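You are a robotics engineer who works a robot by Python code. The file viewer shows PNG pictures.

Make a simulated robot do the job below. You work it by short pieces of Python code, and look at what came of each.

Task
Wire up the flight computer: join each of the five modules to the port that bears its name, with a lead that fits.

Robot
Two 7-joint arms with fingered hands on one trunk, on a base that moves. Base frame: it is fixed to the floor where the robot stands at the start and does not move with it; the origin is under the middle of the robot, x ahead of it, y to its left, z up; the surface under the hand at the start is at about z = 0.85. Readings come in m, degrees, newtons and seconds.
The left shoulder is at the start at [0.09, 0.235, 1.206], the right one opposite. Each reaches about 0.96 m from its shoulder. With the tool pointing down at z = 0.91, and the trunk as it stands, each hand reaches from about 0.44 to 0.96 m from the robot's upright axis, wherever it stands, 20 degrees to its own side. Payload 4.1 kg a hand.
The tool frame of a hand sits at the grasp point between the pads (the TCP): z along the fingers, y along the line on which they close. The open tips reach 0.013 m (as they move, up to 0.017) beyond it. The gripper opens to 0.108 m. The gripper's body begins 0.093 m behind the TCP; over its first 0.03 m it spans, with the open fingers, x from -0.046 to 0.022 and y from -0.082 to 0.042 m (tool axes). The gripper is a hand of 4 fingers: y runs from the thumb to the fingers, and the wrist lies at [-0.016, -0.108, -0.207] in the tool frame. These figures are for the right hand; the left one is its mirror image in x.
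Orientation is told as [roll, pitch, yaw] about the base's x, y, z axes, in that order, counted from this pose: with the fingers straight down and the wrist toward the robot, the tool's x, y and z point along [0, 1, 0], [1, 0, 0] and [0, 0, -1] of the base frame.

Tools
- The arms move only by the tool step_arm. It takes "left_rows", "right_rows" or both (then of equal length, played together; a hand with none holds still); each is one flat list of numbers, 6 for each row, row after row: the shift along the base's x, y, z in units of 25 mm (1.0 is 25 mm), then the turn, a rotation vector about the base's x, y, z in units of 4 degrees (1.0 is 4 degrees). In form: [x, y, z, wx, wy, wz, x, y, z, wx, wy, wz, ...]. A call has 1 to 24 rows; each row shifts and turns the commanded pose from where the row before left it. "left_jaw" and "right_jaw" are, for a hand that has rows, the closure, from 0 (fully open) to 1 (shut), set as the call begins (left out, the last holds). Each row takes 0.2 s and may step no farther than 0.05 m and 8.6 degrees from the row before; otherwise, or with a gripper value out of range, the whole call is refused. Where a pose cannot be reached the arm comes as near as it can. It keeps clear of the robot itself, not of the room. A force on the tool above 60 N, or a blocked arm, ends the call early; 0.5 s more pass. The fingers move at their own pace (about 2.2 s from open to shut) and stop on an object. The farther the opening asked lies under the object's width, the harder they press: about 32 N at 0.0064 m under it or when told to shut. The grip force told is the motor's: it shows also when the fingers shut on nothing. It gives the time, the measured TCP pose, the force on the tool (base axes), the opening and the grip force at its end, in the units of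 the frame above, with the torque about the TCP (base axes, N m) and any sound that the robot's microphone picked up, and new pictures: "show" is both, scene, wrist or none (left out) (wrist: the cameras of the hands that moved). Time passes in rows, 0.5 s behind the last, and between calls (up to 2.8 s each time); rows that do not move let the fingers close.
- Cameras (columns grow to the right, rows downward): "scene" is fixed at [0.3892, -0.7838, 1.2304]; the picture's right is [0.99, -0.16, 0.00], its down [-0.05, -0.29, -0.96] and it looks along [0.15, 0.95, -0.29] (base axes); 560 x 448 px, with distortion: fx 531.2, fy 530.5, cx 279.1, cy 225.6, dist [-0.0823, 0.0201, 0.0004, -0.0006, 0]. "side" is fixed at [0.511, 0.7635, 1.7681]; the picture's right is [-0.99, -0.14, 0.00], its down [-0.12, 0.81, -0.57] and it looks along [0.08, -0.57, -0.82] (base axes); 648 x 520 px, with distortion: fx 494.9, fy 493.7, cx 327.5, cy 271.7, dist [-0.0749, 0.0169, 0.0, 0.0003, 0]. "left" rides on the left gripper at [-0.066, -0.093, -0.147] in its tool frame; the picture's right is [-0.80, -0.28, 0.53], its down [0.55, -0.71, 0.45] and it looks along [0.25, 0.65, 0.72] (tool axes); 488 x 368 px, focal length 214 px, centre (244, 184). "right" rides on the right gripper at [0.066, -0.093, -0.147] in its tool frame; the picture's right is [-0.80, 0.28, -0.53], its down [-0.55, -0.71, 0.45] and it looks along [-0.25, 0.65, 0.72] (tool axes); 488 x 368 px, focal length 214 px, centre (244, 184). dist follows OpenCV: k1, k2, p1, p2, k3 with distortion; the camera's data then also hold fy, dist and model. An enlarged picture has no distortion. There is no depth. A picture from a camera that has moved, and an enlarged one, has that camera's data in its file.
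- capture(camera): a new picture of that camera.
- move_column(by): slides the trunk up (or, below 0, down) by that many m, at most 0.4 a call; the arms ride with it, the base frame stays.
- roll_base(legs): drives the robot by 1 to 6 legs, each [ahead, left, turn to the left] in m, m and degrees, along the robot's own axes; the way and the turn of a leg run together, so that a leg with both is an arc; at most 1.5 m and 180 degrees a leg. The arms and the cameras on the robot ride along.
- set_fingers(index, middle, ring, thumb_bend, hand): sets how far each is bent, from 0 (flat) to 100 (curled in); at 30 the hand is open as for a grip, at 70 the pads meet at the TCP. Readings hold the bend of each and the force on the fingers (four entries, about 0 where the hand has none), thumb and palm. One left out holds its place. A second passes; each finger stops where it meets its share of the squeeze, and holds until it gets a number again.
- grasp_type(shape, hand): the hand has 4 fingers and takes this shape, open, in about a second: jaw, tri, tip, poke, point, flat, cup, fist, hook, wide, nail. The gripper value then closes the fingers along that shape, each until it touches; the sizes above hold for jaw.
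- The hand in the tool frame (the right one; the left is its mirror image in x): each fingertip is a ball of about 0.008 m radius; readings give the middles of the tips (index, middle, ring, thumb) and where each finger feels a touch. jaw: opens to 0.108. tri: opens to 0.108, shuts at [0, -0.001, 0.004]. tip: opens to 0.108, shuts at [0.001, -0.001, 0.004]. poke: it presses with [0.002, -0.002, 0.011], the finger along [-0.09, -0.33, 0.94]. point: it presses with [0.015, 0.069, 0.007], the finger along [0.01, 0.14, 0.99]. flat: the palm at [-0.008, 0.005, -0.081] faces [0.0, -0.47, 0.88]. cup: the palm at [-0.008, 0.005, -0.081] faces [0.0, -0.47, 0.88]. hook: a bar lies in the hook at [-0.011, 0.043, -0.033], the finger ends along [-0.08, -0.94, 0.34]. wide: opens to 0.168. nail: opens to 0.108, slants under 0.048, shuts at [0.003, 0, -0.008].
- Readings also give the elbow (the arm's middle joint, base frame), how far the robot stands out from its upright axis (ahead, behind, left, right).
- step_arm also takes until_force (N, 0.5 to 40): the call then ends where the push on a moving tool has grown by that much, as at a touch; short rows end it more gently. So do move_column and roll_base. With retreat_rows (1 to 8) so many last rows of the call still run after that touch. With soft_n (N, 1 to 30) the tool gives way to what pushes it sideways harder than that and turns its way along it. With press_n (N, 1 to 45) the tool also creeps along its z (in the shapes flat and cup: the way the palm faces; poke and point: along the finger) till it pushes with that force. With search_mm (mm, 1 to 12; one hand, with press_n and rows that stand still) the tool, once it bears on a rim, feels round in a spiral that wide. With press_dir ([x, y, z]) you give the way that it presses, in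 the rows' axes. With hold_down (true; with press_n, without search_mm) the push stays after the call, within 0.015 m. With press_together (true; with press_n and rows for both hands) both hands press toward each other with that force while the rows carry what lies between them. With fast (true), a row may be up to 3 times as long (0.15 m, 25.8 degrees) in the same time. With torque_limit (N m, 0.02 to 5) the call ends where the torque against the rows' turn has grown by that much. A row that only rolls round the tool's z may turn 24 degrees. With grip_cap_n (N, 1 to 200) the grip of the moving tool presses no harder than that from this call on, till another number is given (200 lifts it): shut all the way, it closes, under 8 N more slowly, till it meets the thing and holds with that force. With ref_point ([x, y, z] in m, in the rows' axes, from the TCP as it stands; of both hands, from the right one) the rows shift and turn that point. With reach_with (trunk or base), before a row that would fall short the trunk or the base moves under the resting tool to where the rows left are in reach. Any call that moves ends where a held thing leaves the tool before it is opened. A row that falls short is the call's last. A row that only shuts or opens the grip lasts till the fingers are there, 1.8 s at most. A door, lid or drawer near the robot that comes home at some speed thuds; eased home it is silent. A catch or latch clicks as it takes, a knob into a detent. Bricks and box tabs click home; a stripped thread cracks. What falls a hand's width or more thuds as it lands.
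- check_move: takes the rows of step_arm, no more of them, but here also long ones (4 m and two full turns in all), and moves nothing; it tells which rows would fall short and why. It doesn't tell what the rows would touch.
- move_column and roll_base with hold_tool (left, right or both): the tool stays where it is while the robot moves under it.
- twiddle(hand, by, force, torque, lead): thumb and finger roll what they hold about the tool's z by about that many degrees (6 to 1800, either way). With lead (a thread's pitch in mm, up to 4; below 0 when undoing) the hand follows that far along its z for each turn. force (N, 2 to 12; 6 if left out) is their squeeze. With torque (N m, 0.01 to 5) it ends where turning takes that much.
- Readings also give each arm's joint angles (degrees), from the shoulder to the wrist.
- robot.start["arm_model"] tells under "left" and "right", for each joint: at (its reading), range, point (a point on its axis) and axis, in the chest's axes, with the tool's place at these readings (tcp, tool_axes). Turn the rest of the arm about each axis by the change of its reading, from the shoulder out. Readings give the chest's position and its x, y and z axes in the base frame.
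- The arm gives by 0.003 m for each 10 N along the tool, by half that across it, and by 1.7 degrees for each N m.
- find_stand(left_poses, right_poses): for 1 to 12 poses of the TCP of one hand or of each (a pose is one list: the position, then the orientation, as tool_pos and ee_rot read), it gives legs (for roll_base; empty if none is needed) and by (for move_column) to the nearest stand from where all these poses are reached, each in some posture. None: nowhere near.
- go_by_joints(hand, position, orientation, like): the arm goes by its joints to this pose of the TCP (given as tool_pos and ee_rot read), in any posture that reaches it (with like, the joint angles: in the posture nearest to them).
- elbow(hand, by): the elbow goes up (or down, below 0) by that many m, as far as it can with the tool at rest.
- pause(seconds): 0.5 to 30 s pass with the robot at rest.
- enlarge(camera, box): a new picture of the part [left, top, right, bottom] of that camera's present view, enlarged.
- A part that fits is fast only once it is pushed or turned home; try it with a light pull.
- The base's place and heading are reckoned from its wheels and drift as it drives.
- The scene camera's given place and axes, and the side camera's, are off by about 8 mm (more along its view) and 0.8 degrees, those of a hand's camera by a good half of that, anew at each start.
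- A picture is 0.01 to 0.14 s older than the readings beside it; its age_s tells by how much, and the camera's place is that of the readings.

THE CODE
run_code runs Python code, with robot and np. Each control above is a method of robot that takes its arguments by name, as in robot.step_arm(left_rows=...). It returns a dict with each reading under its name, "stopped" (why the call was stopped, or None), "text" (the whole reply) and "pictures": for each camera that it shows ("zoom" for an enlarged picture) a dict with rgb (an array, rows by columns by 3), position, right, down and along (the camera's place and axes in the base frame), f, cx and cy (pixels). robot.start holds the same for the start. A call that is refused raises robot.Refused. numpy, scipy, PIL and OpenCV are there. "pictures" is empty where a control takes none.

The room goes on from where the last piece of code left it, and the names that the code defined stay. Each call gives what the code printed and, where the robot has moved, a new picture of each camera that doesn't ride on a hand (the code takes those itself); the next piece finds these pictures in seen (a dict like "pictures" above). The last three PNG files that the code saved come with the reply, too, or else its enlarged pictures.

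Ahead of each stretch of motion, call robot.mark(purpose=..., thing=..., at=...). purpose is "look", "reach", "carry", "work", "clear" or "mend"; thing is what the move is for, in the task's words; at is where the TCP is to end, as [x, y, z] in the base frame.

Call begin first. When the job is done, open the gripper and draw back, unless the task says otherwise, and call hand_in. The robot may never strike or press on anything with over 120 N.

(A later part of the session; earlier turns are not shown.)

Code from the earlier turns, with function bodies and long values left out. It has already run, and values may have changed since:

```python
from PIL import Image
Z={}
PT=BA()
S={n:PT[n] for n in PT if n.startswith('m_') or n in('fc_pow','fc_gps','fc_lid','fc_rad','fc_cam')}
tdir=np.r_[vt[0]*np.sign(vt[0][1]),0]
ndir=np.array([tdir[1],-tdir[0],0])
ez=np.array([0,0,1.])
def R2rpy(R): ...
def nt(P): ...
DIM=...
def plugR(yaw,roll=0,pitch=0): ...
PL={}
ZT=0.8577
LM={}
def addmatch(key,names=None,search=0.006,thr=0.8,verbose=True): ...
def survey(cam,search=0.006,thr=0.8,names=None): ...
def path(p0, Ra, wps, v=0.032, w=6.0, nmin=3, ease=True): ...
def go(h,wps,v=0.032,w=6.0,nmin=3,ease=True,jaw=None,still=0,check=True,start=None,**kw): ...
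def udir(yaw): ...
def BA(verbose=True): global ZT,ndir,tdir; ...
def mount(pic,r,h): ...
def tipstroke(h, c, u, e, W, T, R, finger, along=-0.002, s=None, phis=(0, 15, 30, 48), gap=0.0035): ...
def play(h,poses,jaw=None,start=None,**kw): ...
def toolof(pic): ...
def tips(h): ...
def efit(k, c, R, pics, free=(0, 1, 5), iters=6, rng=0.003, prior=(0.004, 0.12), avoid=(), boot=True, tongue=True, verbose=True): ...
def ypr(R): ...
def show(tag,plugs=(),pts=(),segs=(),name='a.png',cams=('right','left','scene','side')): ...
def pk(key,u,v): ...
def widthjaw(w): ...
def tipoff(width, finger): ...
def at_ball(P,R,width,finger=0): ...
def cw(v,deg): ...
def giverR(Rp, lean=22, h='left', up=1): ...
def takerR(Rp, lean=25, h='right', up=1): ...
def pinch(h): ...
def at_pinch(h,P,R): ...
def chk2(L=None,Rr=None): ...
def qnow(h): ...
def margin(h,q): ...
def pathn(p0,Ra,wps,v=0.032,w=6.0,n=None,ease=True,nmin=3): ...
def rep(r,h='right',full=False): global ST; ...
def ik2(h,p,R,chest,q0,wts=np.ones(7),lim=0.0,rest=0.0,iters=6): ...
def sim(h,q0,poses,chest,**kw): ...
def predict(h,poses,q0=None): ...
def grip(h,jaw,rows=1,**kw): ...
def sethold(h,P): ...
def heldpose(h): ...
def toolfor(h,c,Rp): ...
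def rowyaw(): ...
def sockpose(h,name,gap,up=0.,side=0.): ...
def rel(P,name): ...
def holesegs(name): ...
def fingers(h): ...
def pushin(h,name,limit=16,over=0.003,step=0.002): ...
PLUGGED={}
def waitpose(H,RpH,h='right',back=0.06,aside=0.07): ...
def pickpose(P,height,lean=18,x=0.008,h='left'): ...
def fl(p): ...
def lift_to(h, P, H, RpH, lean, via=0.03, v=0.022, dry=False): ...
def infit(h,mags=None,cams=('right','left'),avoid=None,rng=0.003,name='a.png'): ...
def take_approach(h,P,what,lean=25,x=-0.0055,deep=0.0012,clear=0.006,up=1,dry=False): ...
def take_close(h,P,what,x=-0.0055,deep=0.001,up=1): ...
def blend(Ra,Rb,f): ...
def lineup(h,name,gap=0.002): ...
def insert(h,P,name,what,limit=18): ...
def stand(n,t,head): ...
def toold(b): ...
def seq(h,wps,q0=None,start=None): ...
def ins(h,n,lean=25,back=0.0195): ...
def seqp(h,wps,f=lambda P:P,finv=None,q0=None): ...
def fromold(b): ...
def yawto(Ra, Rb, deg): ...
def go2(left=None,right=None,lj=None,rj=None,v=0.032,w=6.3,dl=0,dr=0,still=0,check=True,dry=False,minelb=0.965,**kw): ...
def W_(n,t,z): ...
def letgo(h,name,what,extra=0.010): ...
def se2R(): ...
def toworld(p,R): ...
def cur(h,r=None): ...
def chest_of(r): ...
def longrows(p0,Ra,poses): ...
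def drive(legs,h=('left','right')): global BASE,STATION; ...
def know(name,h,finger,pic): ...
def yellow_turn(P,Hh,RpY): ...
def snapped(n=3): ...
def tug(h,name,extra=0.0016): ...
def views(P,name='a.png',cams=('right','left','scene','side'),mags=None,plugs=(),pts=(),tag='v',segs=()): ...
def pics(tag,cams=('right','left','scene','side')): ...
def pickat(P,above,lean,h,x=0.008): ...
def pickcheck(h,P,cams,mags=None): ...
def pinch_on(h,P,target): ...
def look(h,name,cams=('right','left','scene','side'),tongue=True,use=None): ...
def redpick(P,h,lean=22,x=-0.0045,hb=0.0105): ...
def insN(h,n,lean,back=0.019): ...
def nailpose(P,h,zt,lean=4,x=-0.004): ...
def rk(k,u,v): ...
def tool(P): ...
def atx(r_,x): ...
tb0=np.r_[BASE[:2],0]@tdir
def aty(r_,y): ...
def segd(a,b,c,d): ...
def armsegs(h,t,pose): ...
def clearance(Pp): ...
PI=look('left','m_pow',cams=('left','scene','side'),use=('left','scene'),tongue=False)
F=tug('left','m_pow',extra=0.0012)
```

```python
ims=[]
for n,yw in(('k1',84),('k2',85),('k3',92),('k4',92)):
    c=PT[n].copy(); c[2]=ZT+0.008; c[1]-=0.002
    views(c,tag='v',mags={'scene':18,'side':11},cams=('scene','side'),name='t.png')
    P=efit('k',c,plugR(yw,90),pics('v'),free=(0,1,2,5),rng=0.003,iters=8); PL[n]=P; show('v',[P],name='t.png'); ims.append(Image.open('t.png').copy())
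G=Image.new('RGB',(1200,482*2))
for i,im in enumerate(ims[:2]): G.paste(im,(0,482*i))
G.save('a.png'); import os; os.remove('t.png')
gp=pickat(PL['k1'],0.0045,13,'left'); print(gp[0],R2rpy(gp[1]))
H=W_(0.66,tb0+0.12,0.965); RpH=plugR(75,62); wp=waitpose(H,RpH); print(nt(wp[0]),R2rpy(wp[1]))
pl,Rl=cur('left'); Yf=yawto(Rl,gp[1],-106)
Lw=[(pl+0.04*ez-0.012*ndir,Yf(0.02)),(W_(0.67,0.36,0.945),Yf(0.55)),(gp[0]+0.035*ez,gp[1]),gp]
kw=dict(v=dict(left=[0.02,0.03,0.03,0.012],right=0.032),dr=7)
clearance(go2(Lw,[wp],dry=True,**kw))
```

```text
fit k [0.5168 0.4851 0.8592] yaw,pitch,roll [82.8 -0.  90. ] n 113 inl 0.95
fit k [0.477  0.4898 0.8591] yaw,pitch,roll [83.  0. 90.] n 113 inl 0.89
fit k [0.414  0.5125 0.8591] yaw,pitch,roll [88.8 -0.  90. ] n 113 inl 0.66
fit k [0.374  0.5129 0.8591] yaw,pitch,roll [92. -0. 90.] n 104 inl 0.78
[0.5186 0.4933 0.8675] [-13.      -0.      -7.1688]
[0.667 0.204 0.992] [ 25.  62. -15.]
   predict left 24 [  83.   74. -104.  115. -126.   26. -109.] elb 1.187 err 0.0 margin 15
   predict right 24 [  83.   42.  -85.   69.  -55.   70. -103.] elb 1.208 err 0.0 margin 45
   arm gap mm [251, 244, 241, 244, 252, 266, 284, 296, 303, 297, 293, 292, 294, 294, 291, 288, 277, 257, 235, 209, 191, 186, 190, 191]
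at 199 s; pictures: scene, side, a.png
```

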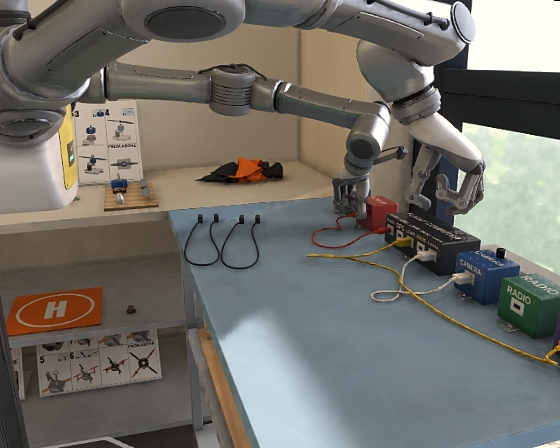

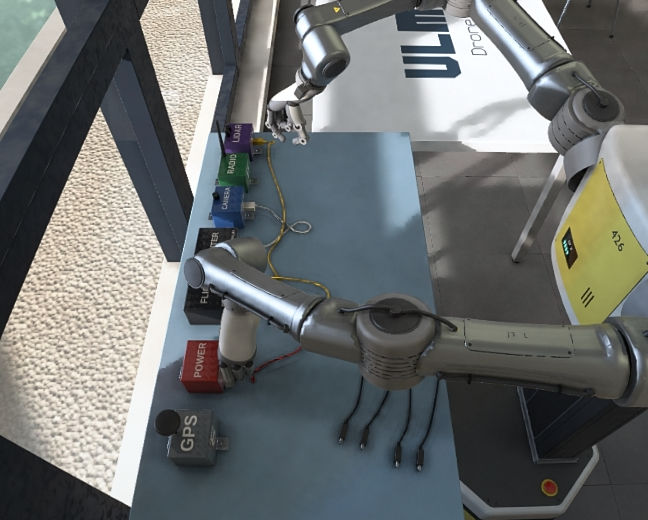

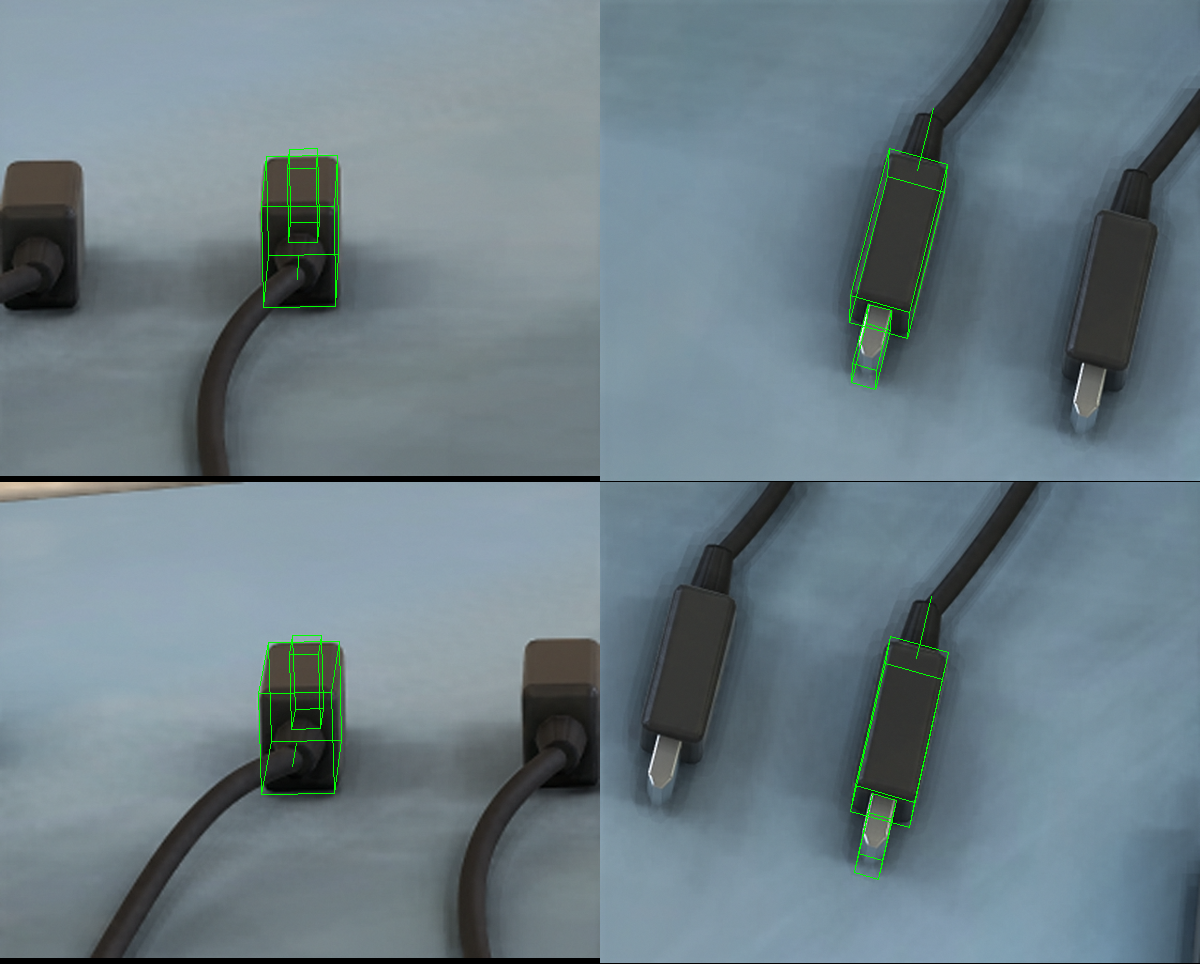

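```python
DIM['k'].update(l=0.0092,T=0.0115)
gp=pickat(PL['k1'],0.005,13,'left')
robot.mark(purpose='reach',thing='first black lead, first plug',at=fl(gp[0]))
r=rep(robot.grasp_type(shape='tip',hand='right'),'right'); r=rep(robot.grasp_type(shape='tip',hand='left'),'left')
pl,Rl=cur('left'); Yf=yawto(Rl,gp[1],-108)
Lw=[(pl+0.045*ez-0.012*ndir,Yf(0.02)),(W_(0.67,0.36,0.95),Yf(0.55)),(gp[0]+0.035*ez,gp[1]),gp]
go2(Lw,[wp],lj=widthjaw(0.0245),rj=widthjaw(0.029),grip_cap_n=200,v=dict(left=[0.024,0.03,0.03,0.012],right=0.032),dr=7)
PK=pickcheck('left',PL['k1'],('left','right','scene','side'))
views(S['m_pow']-0.012*ndir,tag='j',mags={'scene':22,'side':26},cams=('scene','side'),name='b.png')
P=efit(*PLUGGED['m_pow'],pics('j'),free=range(6),tongue=False,rng=0.002); rel(P,'m_pow')
```

```text
t 200.3 right pos [ 0.7211 -0.0896  1.0279] rot [8.2, 10.4, -23.4] F [-0.2, 0.2, -0.8] T [0.03, 0.0, -0.02] w 0.0999 grip 0.0 ff 0.0 0.0 elb z 1.3171
t 201.2 left pos [0.7432 0.4034 0.8773] rot [-4.9, 0.1, 101.1] F [0.3, 0.4, -0.7] T [0.01, 0.04, 0.02] w 0.1021 grip 0.1 ff 0.0 0.0 elb z 1.1785
   predict left 24 [  83.   74. -103.  115. -126.   27. -110.] elb 1.187 err 0.0 margin 15
   predict right 24 [  83.   42.  -85.   69.  -55.   70. -103.] elb 1.208 err 0.0 margin 45
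t 207.0 left pos [0.5157 0.4989 0.8686] rot [-12.8, -0.5, -6.4] F [-0.2, 0.0, -0.3] T [0.02, -0.01, 0.05] w 0.0225 grip 0.0 ff 0.0 0.1 elb z 1.265
t 207.0 right pos [0.6279 0.3049 0.9934] rot [24.6, 62.3, -14.9] F [-0.6, -0.5, 0.8] T [-0.03, 0.02, -0.01] w 0.0262 grip 0.1 ff 0.0 0.1 elb z 1.2114
   err left [-1.2  0.8  1.1] deg [-0.12 -0.2   0.14] q [81.2, 74.8, -101.3, 116.2, -127.9, 28.4, -108.4]
   err right [-0.7 -1.2  0.7] deg [-0.07 -0.05 -0.04] q [82.1, 42.8, -83.7, 69.9, -55.8, 70.2, -102.0]
fit k [0.5168 0.4858 0.859 ] yaw,pitch,roll [82.9 -0.  90. ] n 139 inl 0.95
left balls in plug frame [[7.6, 7.0, 18.2], [9.1, 6.9, -20.4]] middle [ 8.3  7.  -1.1]
fit r [0.7513 0.3988 0.8848] yaw,pitch,roll [10.1  2.6 -0. ] n 88 inl 0.99
tip rel m_pow n 9.5 t 0.1 z 0.2 mm yaw,pitch,roll [ 1.7  2.6 -0. ]
at 207 s; pictures: scene, side, a.png, b.png
```

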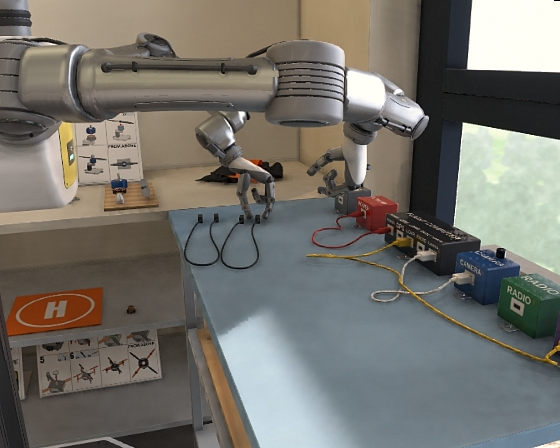

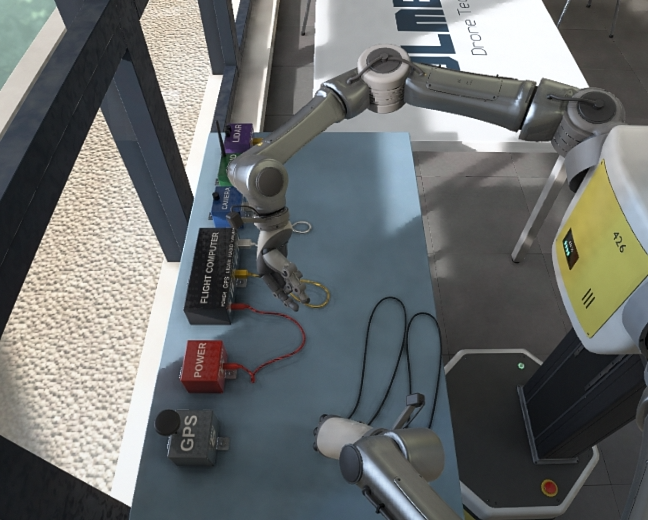

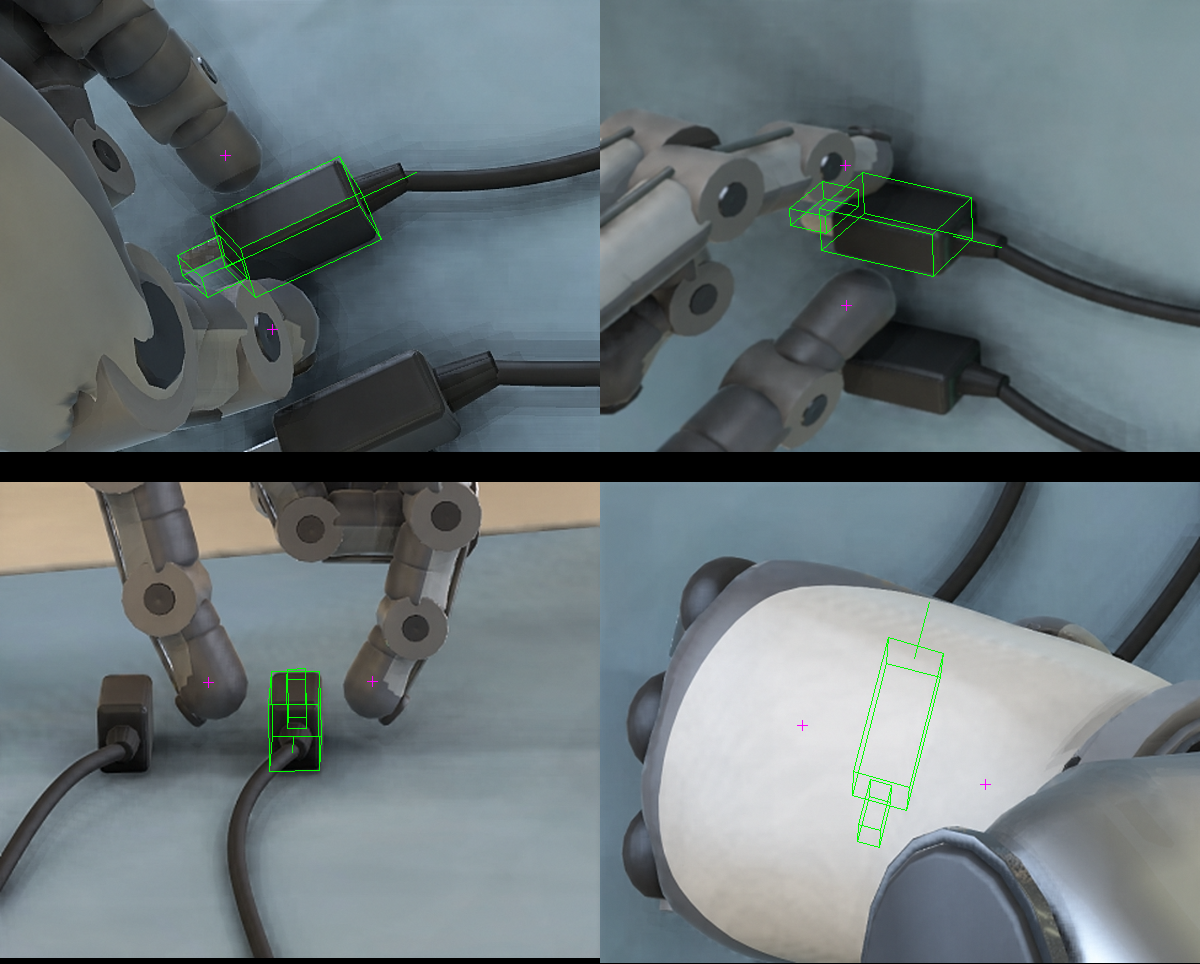

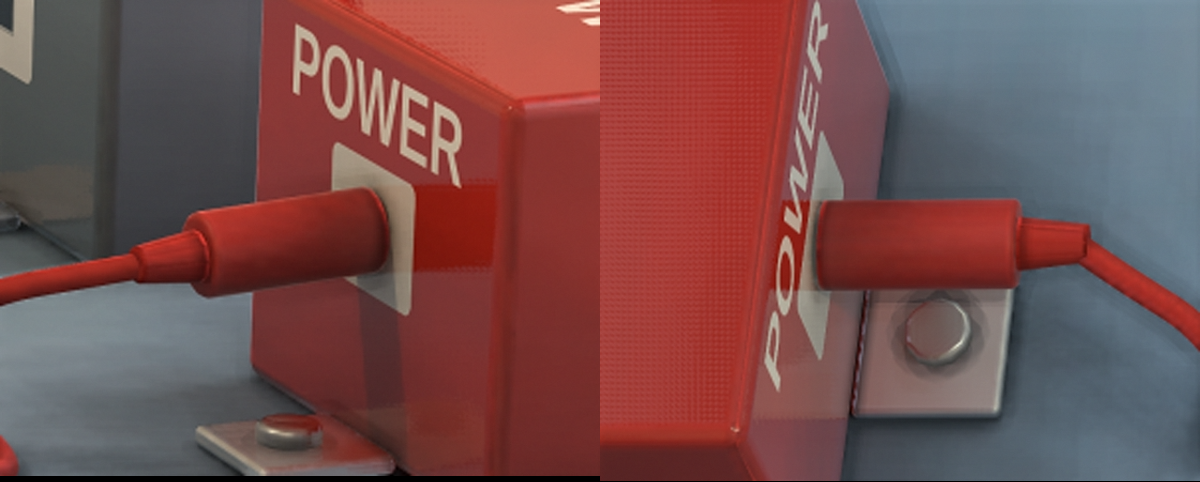

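```python
pinch_on('left',PK,[0.008,0.0038,0.0])
robot.mark(purpose='carry',thing='first black lead, first plug, to the right hand',at=fl(H))
lift_to('left',PK,H,RpH,13)
PH=infit('left')
```

```text
t 208.5 left pos [0.5162 0.4986 0.866 ] rot [-12.8, -0.5, -6.4] F [-0.6, -0.6, -0.8] T [0.03, -0.01, 0.0] w 0.0068 grip 31.8 ff 28.7 28.7 elb z 1.2621
    left_mean force : [0.03, 0.12, -0.03]
    left_touch : [[-0.0007, 0.0052, 0.0041], None, None, [-0.0008, -0.0075, 0.002]]
    right_mean force : [-0.2, 0.08, -0.11]
held left [-5.4 -2.6  7.7] [90.  13.  90.4]
   predict left 10 [  72.   71.  -78.  120. -157.   30.  -94.] elb 1.225 err 0.0 margin 7
t 211.0 left pos [0.6029 0.4257 0.9722] rot [-12.8, -27.8, -14.5] F [0.0, 0.2, -0.1] T [0.07, 0.0, 0.0] w 0.0067 grip 32.1 ff 29.4 29.3 elb z 1.2156
    left_touch : [[-0.0024, 0.0051, 0.0046], None, None, [-0.001, -0.0071, 0.0022]]
   err left [-1.1  1.5 -0.4] deg [ 0.36  0.47 -0.07] q [67.8, 71.2, -73.3, 120.5, -154.3, 30.4, -99.2]
fit k [0.6051 0.4131 0.9657] yaw,pitch,roll [72.5  2.9 63.4] n 53 inl 0.91
left balls in plug frame [[5.4, 2.0, 9.6], [4.9, 3.2, -11.1]]
held left [-5.7 -1.8  6.9] [86.5 14.2 91.9]
at 211 s; pictures: scene, side, a.png
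```

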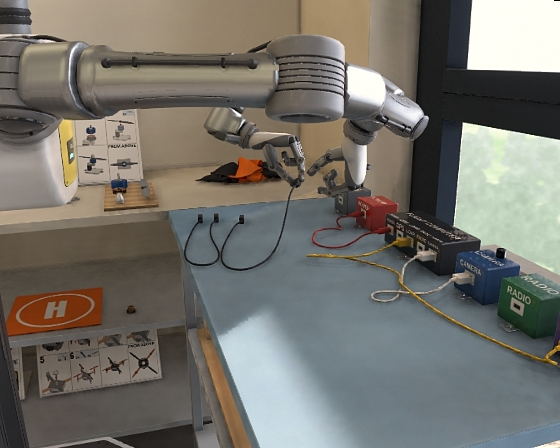

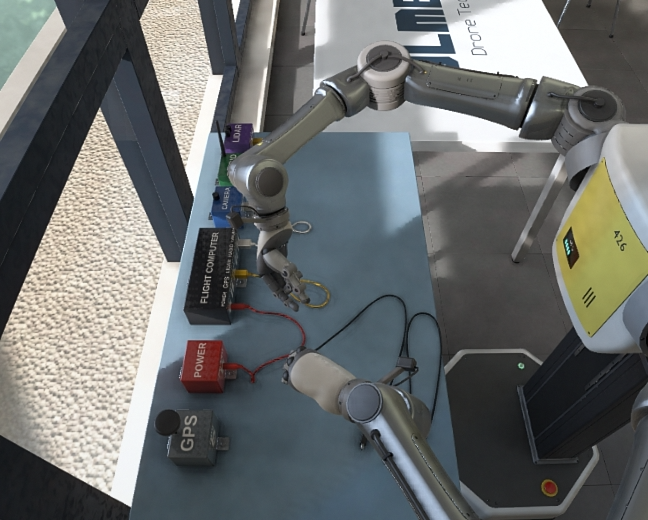

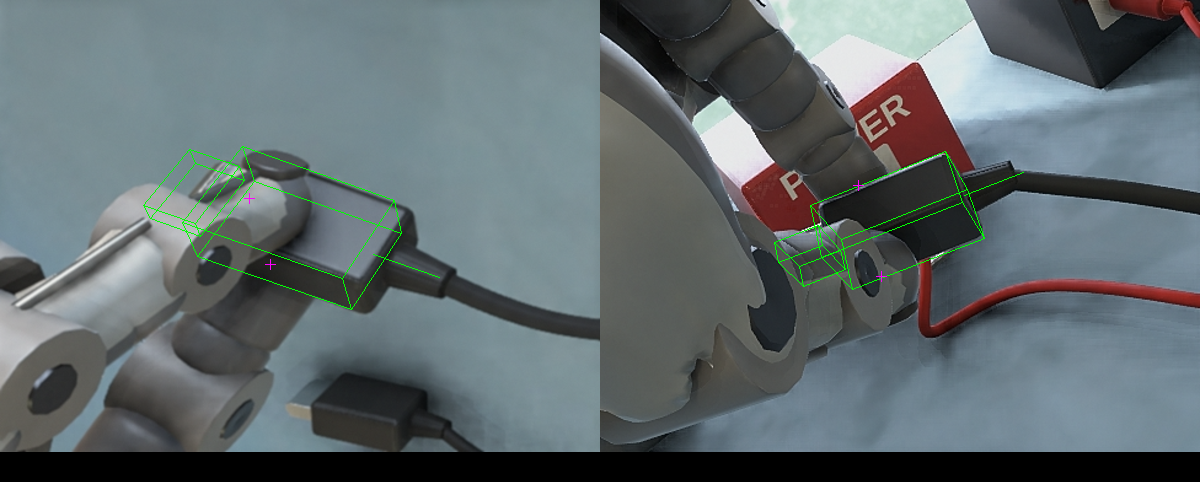

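```python
def takerfit(P,h='right',rng=0.004):
    o='left' if h=='right' else 'right'
    Q=efit(*P,[Z['h_'+h]],free=(0,1,2),avoid=fingers(o)+fingers(h),iters=8,rng=rng,prior=(0.003,0.03),tongue=False)
    print('shift in plug frame',np.round((Q[1]-P[1])@P[2]*1000,1)); return Q
PR=takerfit(PH); show('h',[PR],name='b.png')
what='first black lead, first plug'
PH2=take_approach('right',PR,what,x=-0.006)
PR2=takerfit(PH2,rng=0.003); b=(tips('right')[[0,3]]-PR2[1])@PR2[2]*1000; print(np.round(b,1),b.mean(0))
show('h',[PR2],pts=list(tips('right')[[0,3]]),name='c.png')
```

```text
fit k [0.606  0.4137 0.9666] yaw,pitch,roll [72.5  2.9 63.4] n 24 inl 0.92
shift in plug frame [0.9 0.5 1. ]
   predict right 8 [ 82.  31. -86.  64. -55.  61. -97.] elb 1.187 err 0.0 margin 47
t 213.1 right pos [0.6054 0.413  0.9673] rot [31.4, 63.4, -10.9] F [0.2, 0.2, 0.1] T [0.0, -0.04, -0.01] w 0.0297 grip 0.1 ff 0.1 0.0 elb z 1.1847
    left_touch : [[-0.0014, 0.0053, 0.0039], None, None, [-0.0007, -0.0065, 0.0022]]
   err right [ 0.7  0.3 -1.5] deg [-0.02  0.    0.34] q [82.1, 30.8, -85.0, 64.9, -55.9, 62.0, -96.7]
fit k [0.6054 0.4111 0.9658] yaw,pitch,roll [72.2  2.9 62.9] n 42 inl 0.90
right balls in plug frame [[-2.0, -22.9, -1.0], [-4.2, 20.1, 0.5]] middle [-3.1 -1.4 -0.2]
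fit k [0.6055 0.4108 0.9657] yaw,pitch,roll [72.2  2.9 62.9] n 23 inl 0.87
shift in plug frame [-0.2 -0.2  0.1]
[[ -1.8 -22.7  -1.1]
 [ -3.9  20.3   0.4]] [-2.8751 -1.2341 -0.3437]
at 213 s; pictures: scene, side, b.png, a.png, c.png
```

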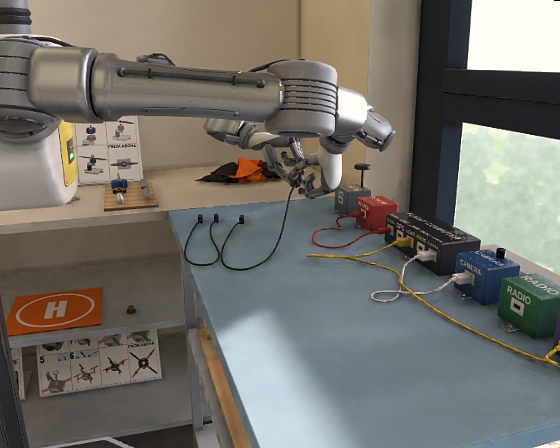

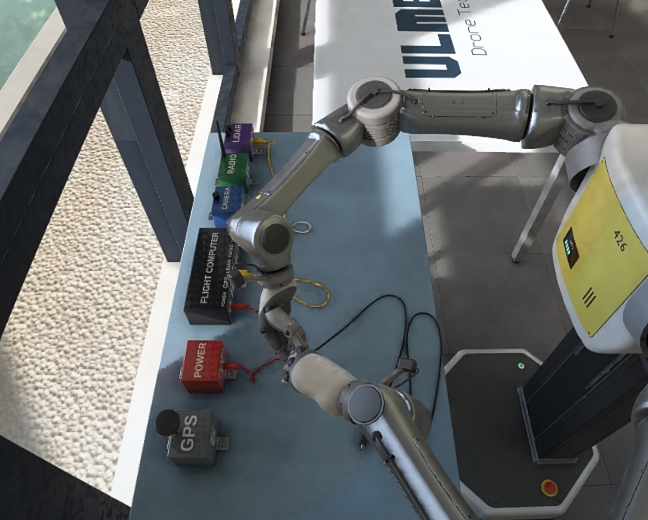

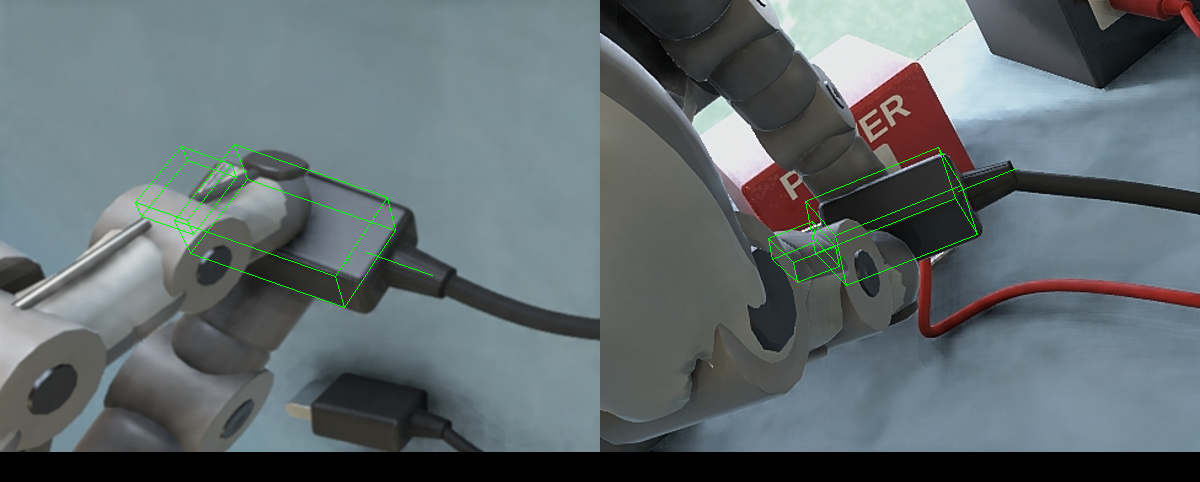

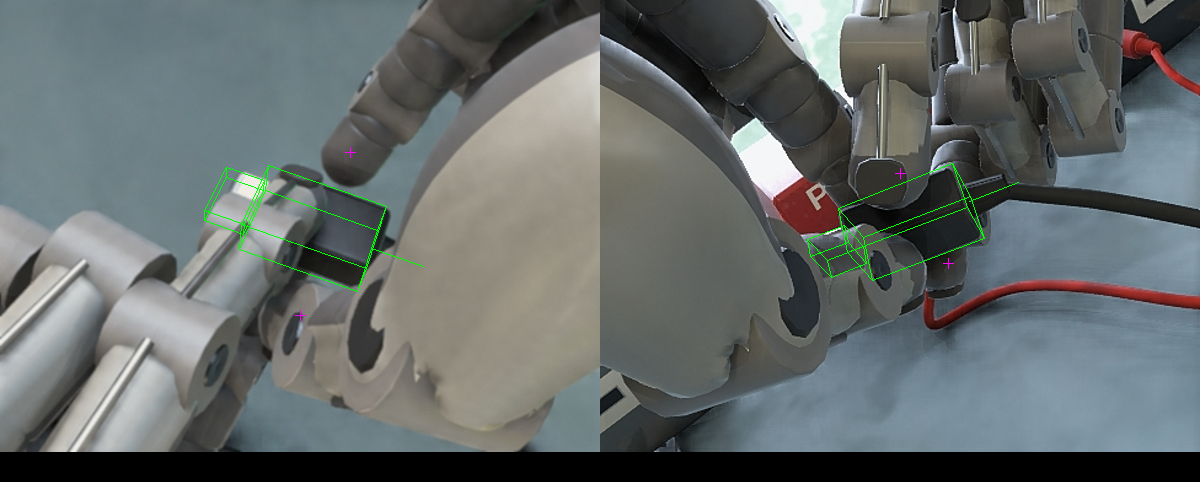

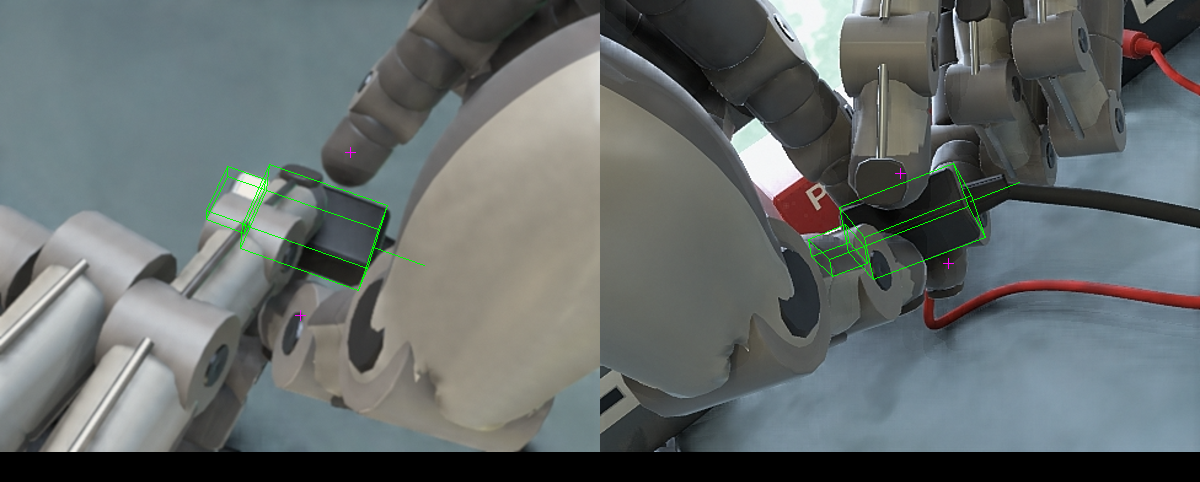

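```python
take_close('right',PH2,what,x=-0.0062,deep=0.0006)
def carry_to(name,Lnext,what,h='right',gap=0.008,via=None,dr=3,f=0.55):
    pl,Rl=cur('left'); pr,Rr=cur('right')
    far=sockpose(h,name,0.05,up=0.028); tg=sockpose(h,name,gap)
    via=via if via is not None else (pr*0.45+far[0]*0.55)*[1,1,0]+[0,0,0.965]-0.015*ndir
    Rw=[(via,blend(Rr,far[1],f)),far,tg]; Lw=[(pl-Rl[:,2]*0.035,Rl)]+Lnext
    kw=dict(v=dict(left=[0.018]+[0.025]*len(Lnext),right=[0.032,0.03,0.013]),dr=dr)
    clearance(go2(Lw,Rw,dry=True,**kw))
    robot.mark(purpose='carry',thing=what,at=fl(tg[0]))
    return go2(Lw,Rw,**kw)
gp=pickat(PL['k2'],0.005,13,'left')
r=carry_to('fc_rad',[(gp[0]+0.04*ez,gp[1])],what+", to the flight computer's RADIO port")
survey('right'); BA(1)
PI=look('right','fc_rad',cams=('right','left','scene','side'),use=('right','scene'))
```

```text
t 214.8 right pos [0.6025 0.4102 0.9669] rot [31.4, 63.4, -10.9] F [-1.4, -0.7, 0.1] T [0.0, -0.01, -0.02] w 0.0129 grip 31.9 ff 28.7 29.4 elb z 1.1872
    left_mean force : [0.23, 0.03, -0.15]
    left_touch : [[-0.002, 0.0047, 0.0037], None, None, [-0.0014, -0.0069, 0.0017]]
    right_mean force : [-0.15, -0.05, 0.0]
    right_touch : [[0.0003, 0.0111, 0.0036], None, None, [0.0016, -0.0061, 0.0034]]
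held right [6.6 1.1 3.9] [ 89.7 -24.4  -0.6]
t 216.3 left pos [0.6028 0.4259 0.9721] rot [-13.4, -28.4, -14.2] F [-0.2, -0.2, -0.2] T [0.0, -0.01, 0.0] w 0.0246 grip 0.1 ff 0.0 0.0 elb z 1.2105
    left_mean force : [0.77, 0.12, -0.14]
    right_mean force : [-0.4, 0.07, -0.13]
    right_touch : [[0.0012, 0.0104, 0.0037], None, None, [0.0013, -0.0059, 0.0029]]
   predict left 23 [  78.   82.  -94.  123. -122.   33. -115.] elb 1.221 err 0.0 margin 11
   predict right 23 [ 100.   29. -121.   71. -100.   74.  -16.] elb 1.185 err 0.0 margin 26
   arm gap mm [-18, -6, 4, 19, 42, 70, 99, 132, 168, 201, 226, 243, 263, 278, 278, 273, 262, 246, 247, 248, 248, 248, 247]
   predict left 23 [  78.   82.  -94.  123. -122.   33. -115.] elb 1.221 err 0.0 margin 11
   predict right 23 [ 100.   29. -121.   71. -100.   74.  -16.] elb 1.185 err 0.0 margin 26
t 221.4 left pos [0.478  0.5036 0.906 ] rot [-12.7, -0.2, -6.4] F [-0.1, 0.5, 0.6] T [-0.02, 0.0, 0.01] w 0.0239 grip 0.1 ff 0.0 0.0 elb z 1.2596
t 221.4 right pos [0.7671 0.1459 0.8874] rot [24.6, 0.7, -80.7] F [0.4, -0.1, 1.1] T [0.03, 0.0, 0.01] w 0.012 grip 32.2 ff 29.6 29.6 elb z 1.2891
    right_touch : [[0.0013, 0.0113, 0.0033], None, None, [0.0009, -0.0057, 0.0027]]
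   err left [ 0.2 -1.2 -0.8] deg [ 0.25 -0.19  0.11] q [74.1, 82.7, -88.5, 124.2, -121.6, 35.3, -116.1]
   err right [0.3 1.1 1.6] deg [-0.01 -0.16 -0.  ] q [101.2, 29.5, -121.3, 72.0, -99.1, 73.9, -15.6]
right survey fc_gps:0.85 fc_rad:0.82 t_cam:0.91 t_rad:0.95 t_f2:0.87 t_p3:0.97 t_p5:0.94
BA ZS [0.8534 0.8856 0.9155] sdz 0.0003 rms 0.38 row 8.48 fc_lid [0.7974 0.1842 0.8856]
fit k [0.7726 0.1375 0.8857] yaw,pitch,roll [ 9.2 -0.  -0.3] n 52 inl 0.88
tip rel fc_rad n -8.2 t -0.4 z 0.2 mm yaw,pitch,roll [ 0.7 -0.  -0.3]
at 221 s; pictures: scene, side, b.png, a.png
```

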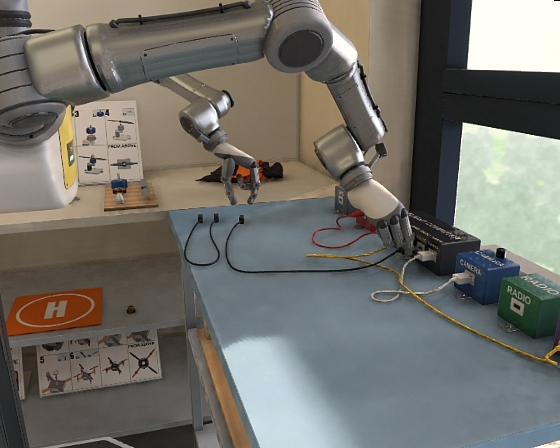

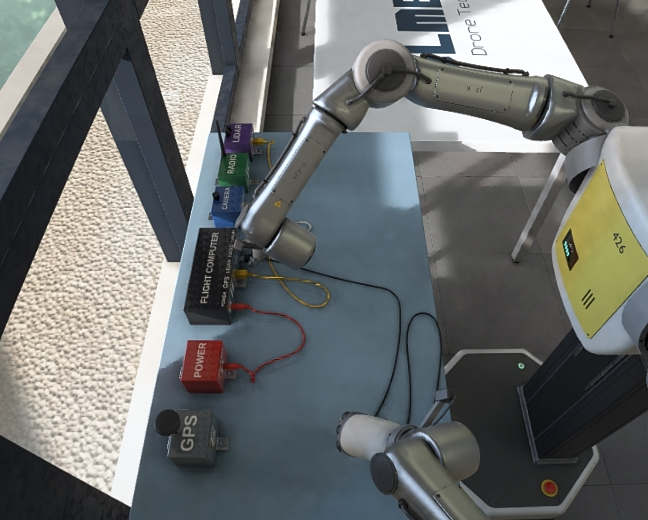

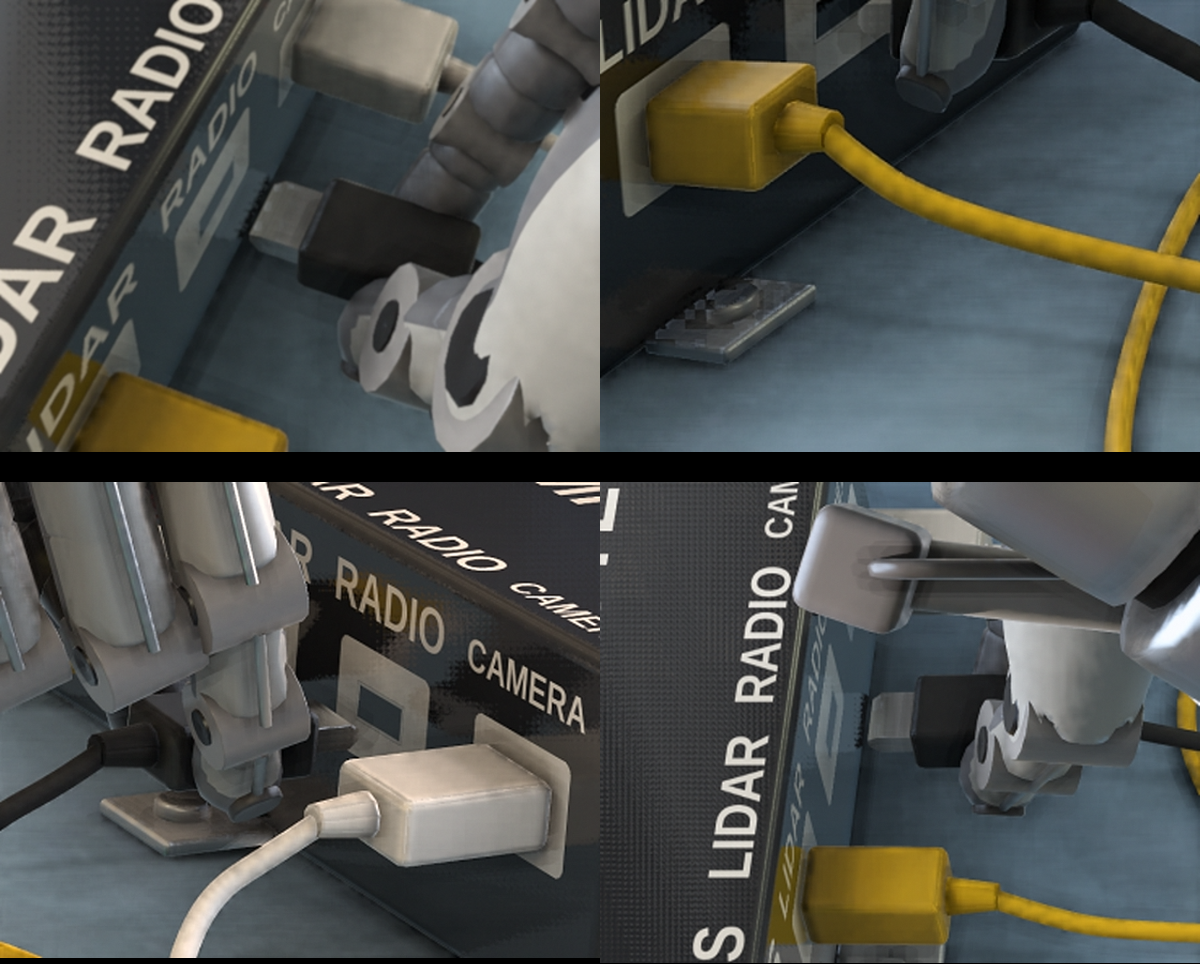

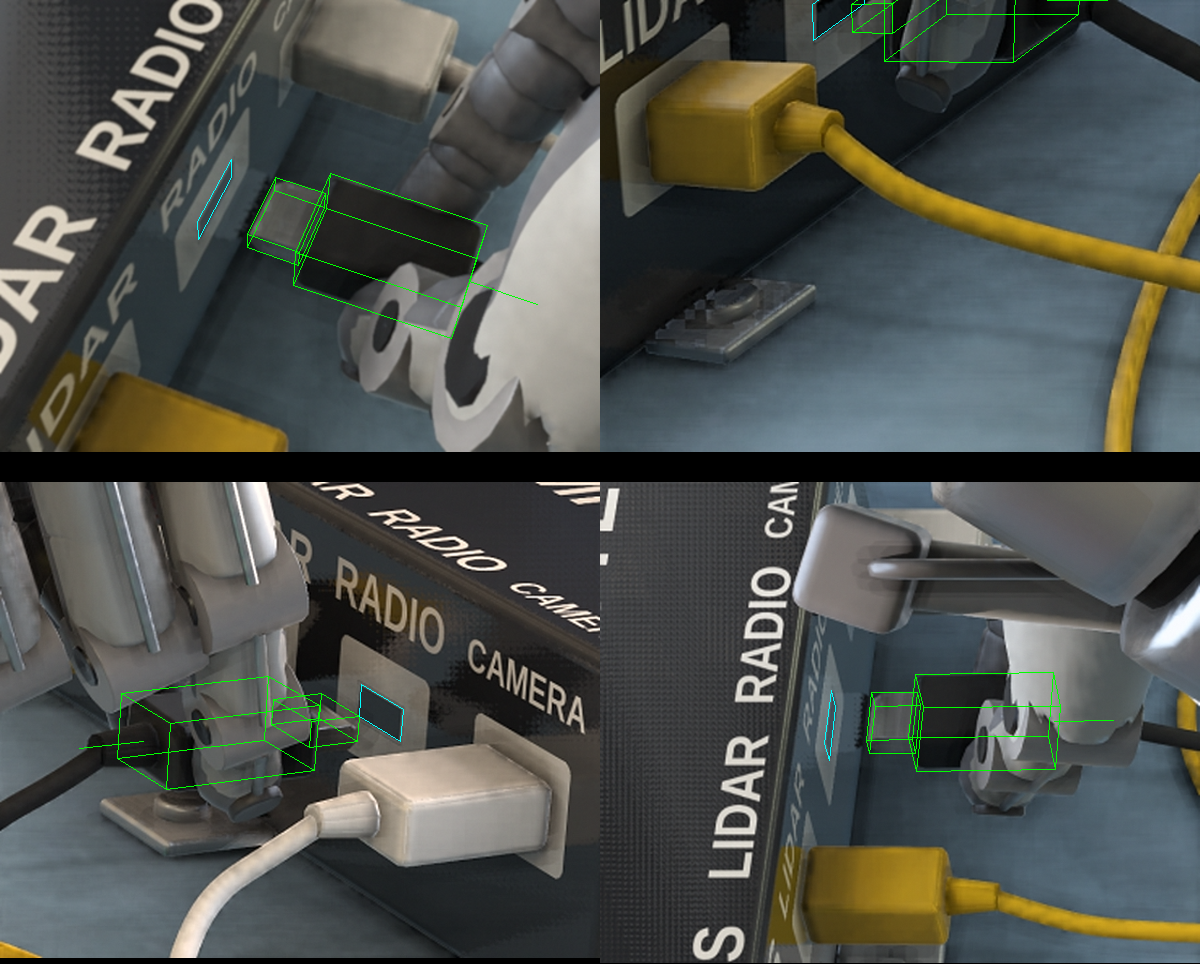

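```python
def brighten(tag,g=0.55):
    for c in('right','left','scene','side'):
        z=Z.get(tag+'_'+c)
        if z is not None and not z.get('br'):
            z['rgb']=np.clip(255*1.25*(np.asarray(z['rgb'])/255.)**g-40,0,255).astype(np.uint8); z['br']=True
def look2(h,name,cams,P=None,mags=None,tongue=True,use=None):
    P=P or heldpose(h); o='left' if h=='right' else 'right'
    views(S[name]-0.02*ndir,tag='j',mags={h:5,o:8,'scene':16,'side':18,**(mags or {})},cams=cams,name='a.png'); brighten('j')
    P=efit(*P,pics('j',use or cams),free=range(6),avoid=fingers(h),iters=8,rng=0.0025,prior=(0.002,0.04),tongue=tongue); rel(P,name)
    show('j',name='b.png',cams=cams); show('j',[P],segs=holesegs(name),cams=cams); return P
P0=(PI[0],PI[1]-0.001*ez,PI[2])
PI2=look2('right','fc_rad',('right','scene','side'),P0)
```

```text
fit k [0.7727 0.1372 0.8856] yaw,pitch,roll [ 9.5 -0.7  0. ] n 83 inl 0.92
tip rel fc_rad n -8.1 t -0.6 z -0.2 mm yaw,pitch,roll [ 1.  -0.7  0. ]
at 221 s; pictures: b.png, a.png
```

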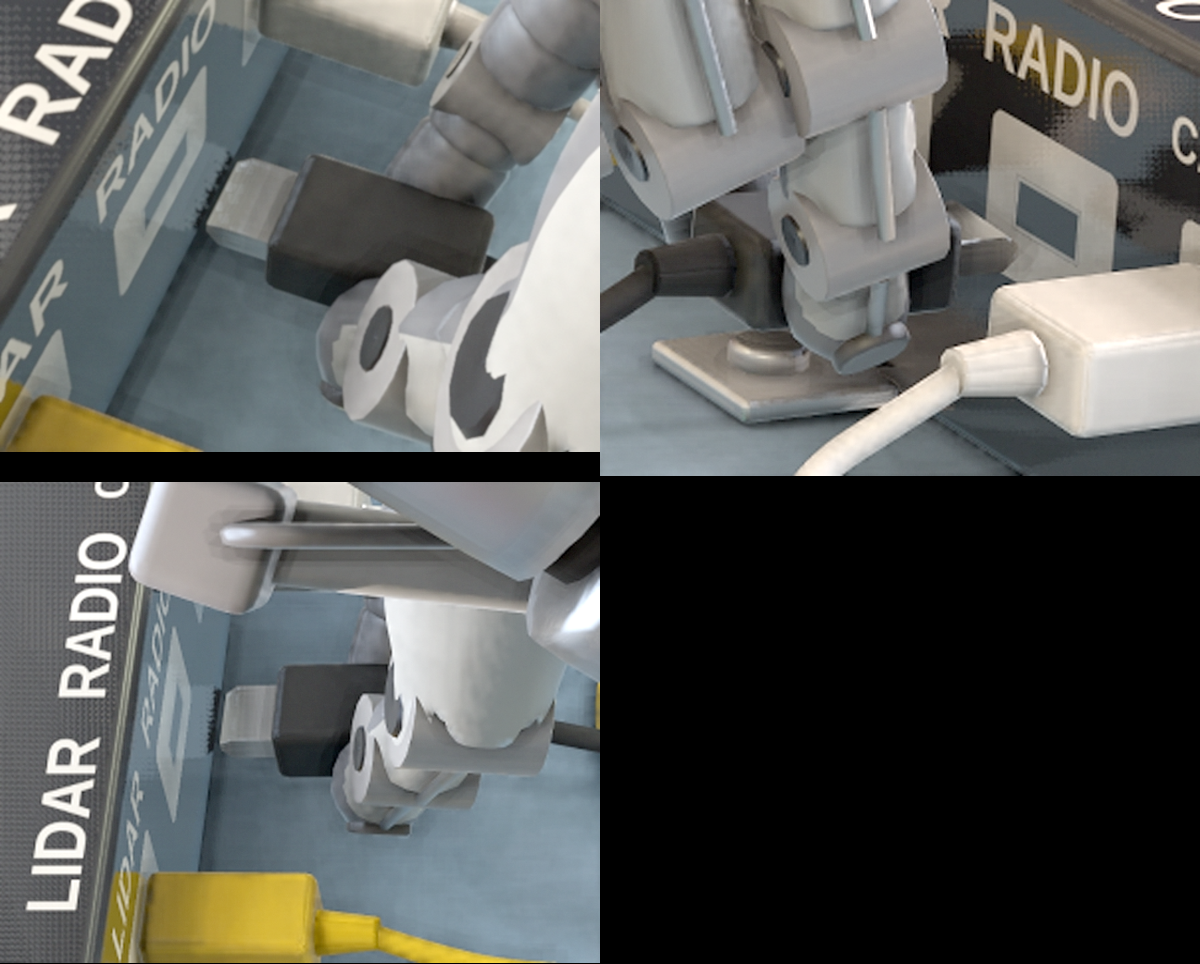

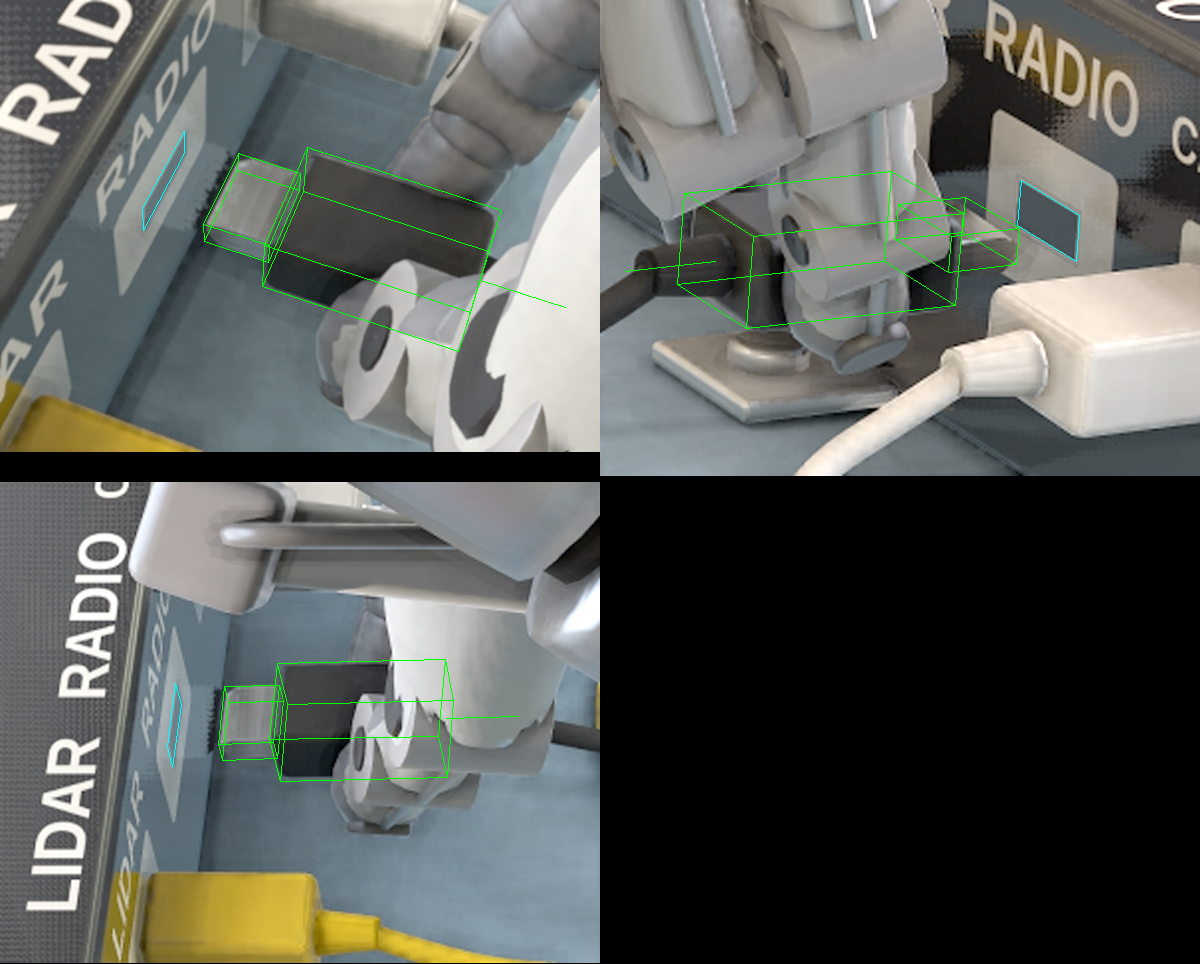

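```python
def insert2(h,P,name,what,limit=18,over=0.004):
    sethold(h,P); e=rel(P,name)
    robot.mark(purpose='work',thing=what+': push it home',at=fl(sockpose(h,name,-DIM[P[0]]['l'])[0]))
    if np.hypot(e@tdir,e[2])>0.002: lineup(h,name,gap=0.003)
    return pushin(h,name,limit=limit,over=over)
r=insert2('right',(PI2[0],PI2[1]-0.0005*ez,PI2[2]),'fc_rad',what+", in the flight computer's RADIO port")
if snapped(1): F=tug('right','fc_rad',extra=0.001)
PI3=look2('right','fc_rad',('right','scene','side'),tongue=False)
```

```text
held right [4.8 2.4 5.2] [ 90.8 -25.3  -0.1]
tip rel fc_rad n -8.1 t -0.6 z -0.7 mm yaw,pitch,roll [ 1.  -0.7  0. ]
tip rel fc_rad n -8.1 t -0.6 z -0.7 mm yaw,pitch,roll [ 1.  -0.7  0. ]
t 223.7 right pos [0.7816 0.1488 0.8872] rot [25.0, 0.7, -81.9] F [-14.4, -1.5, -0.2] T [-0.05, 0.02, -0.01] w 0.0122 grip 32.2 ff 29.5 29.9 elb z 1.2788
    right_touch : [[0.001, 0.0114, 0.0038], None, None, [0.0011, -0.0057, 0.0037]]
   force n,t,z [-14.5   0.6  -0.2]
tip rel fc_rad n 6.7 t -0.9 z -0.6 mm yaw,pitch,roll [-0.1 -0.2  0.1]
fit k [0.7854 0.1403 0.8856] yaw,pitch,roll [8.  0.  0.4] n 61 inl 0.95
tip rel fc_rad n 4.9 t 0.1 z 0.1 mm yaw,pitch,roll [-0.5  0.   0.4]
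at 224 s; pictures: scene, side, b.png, a.png
```

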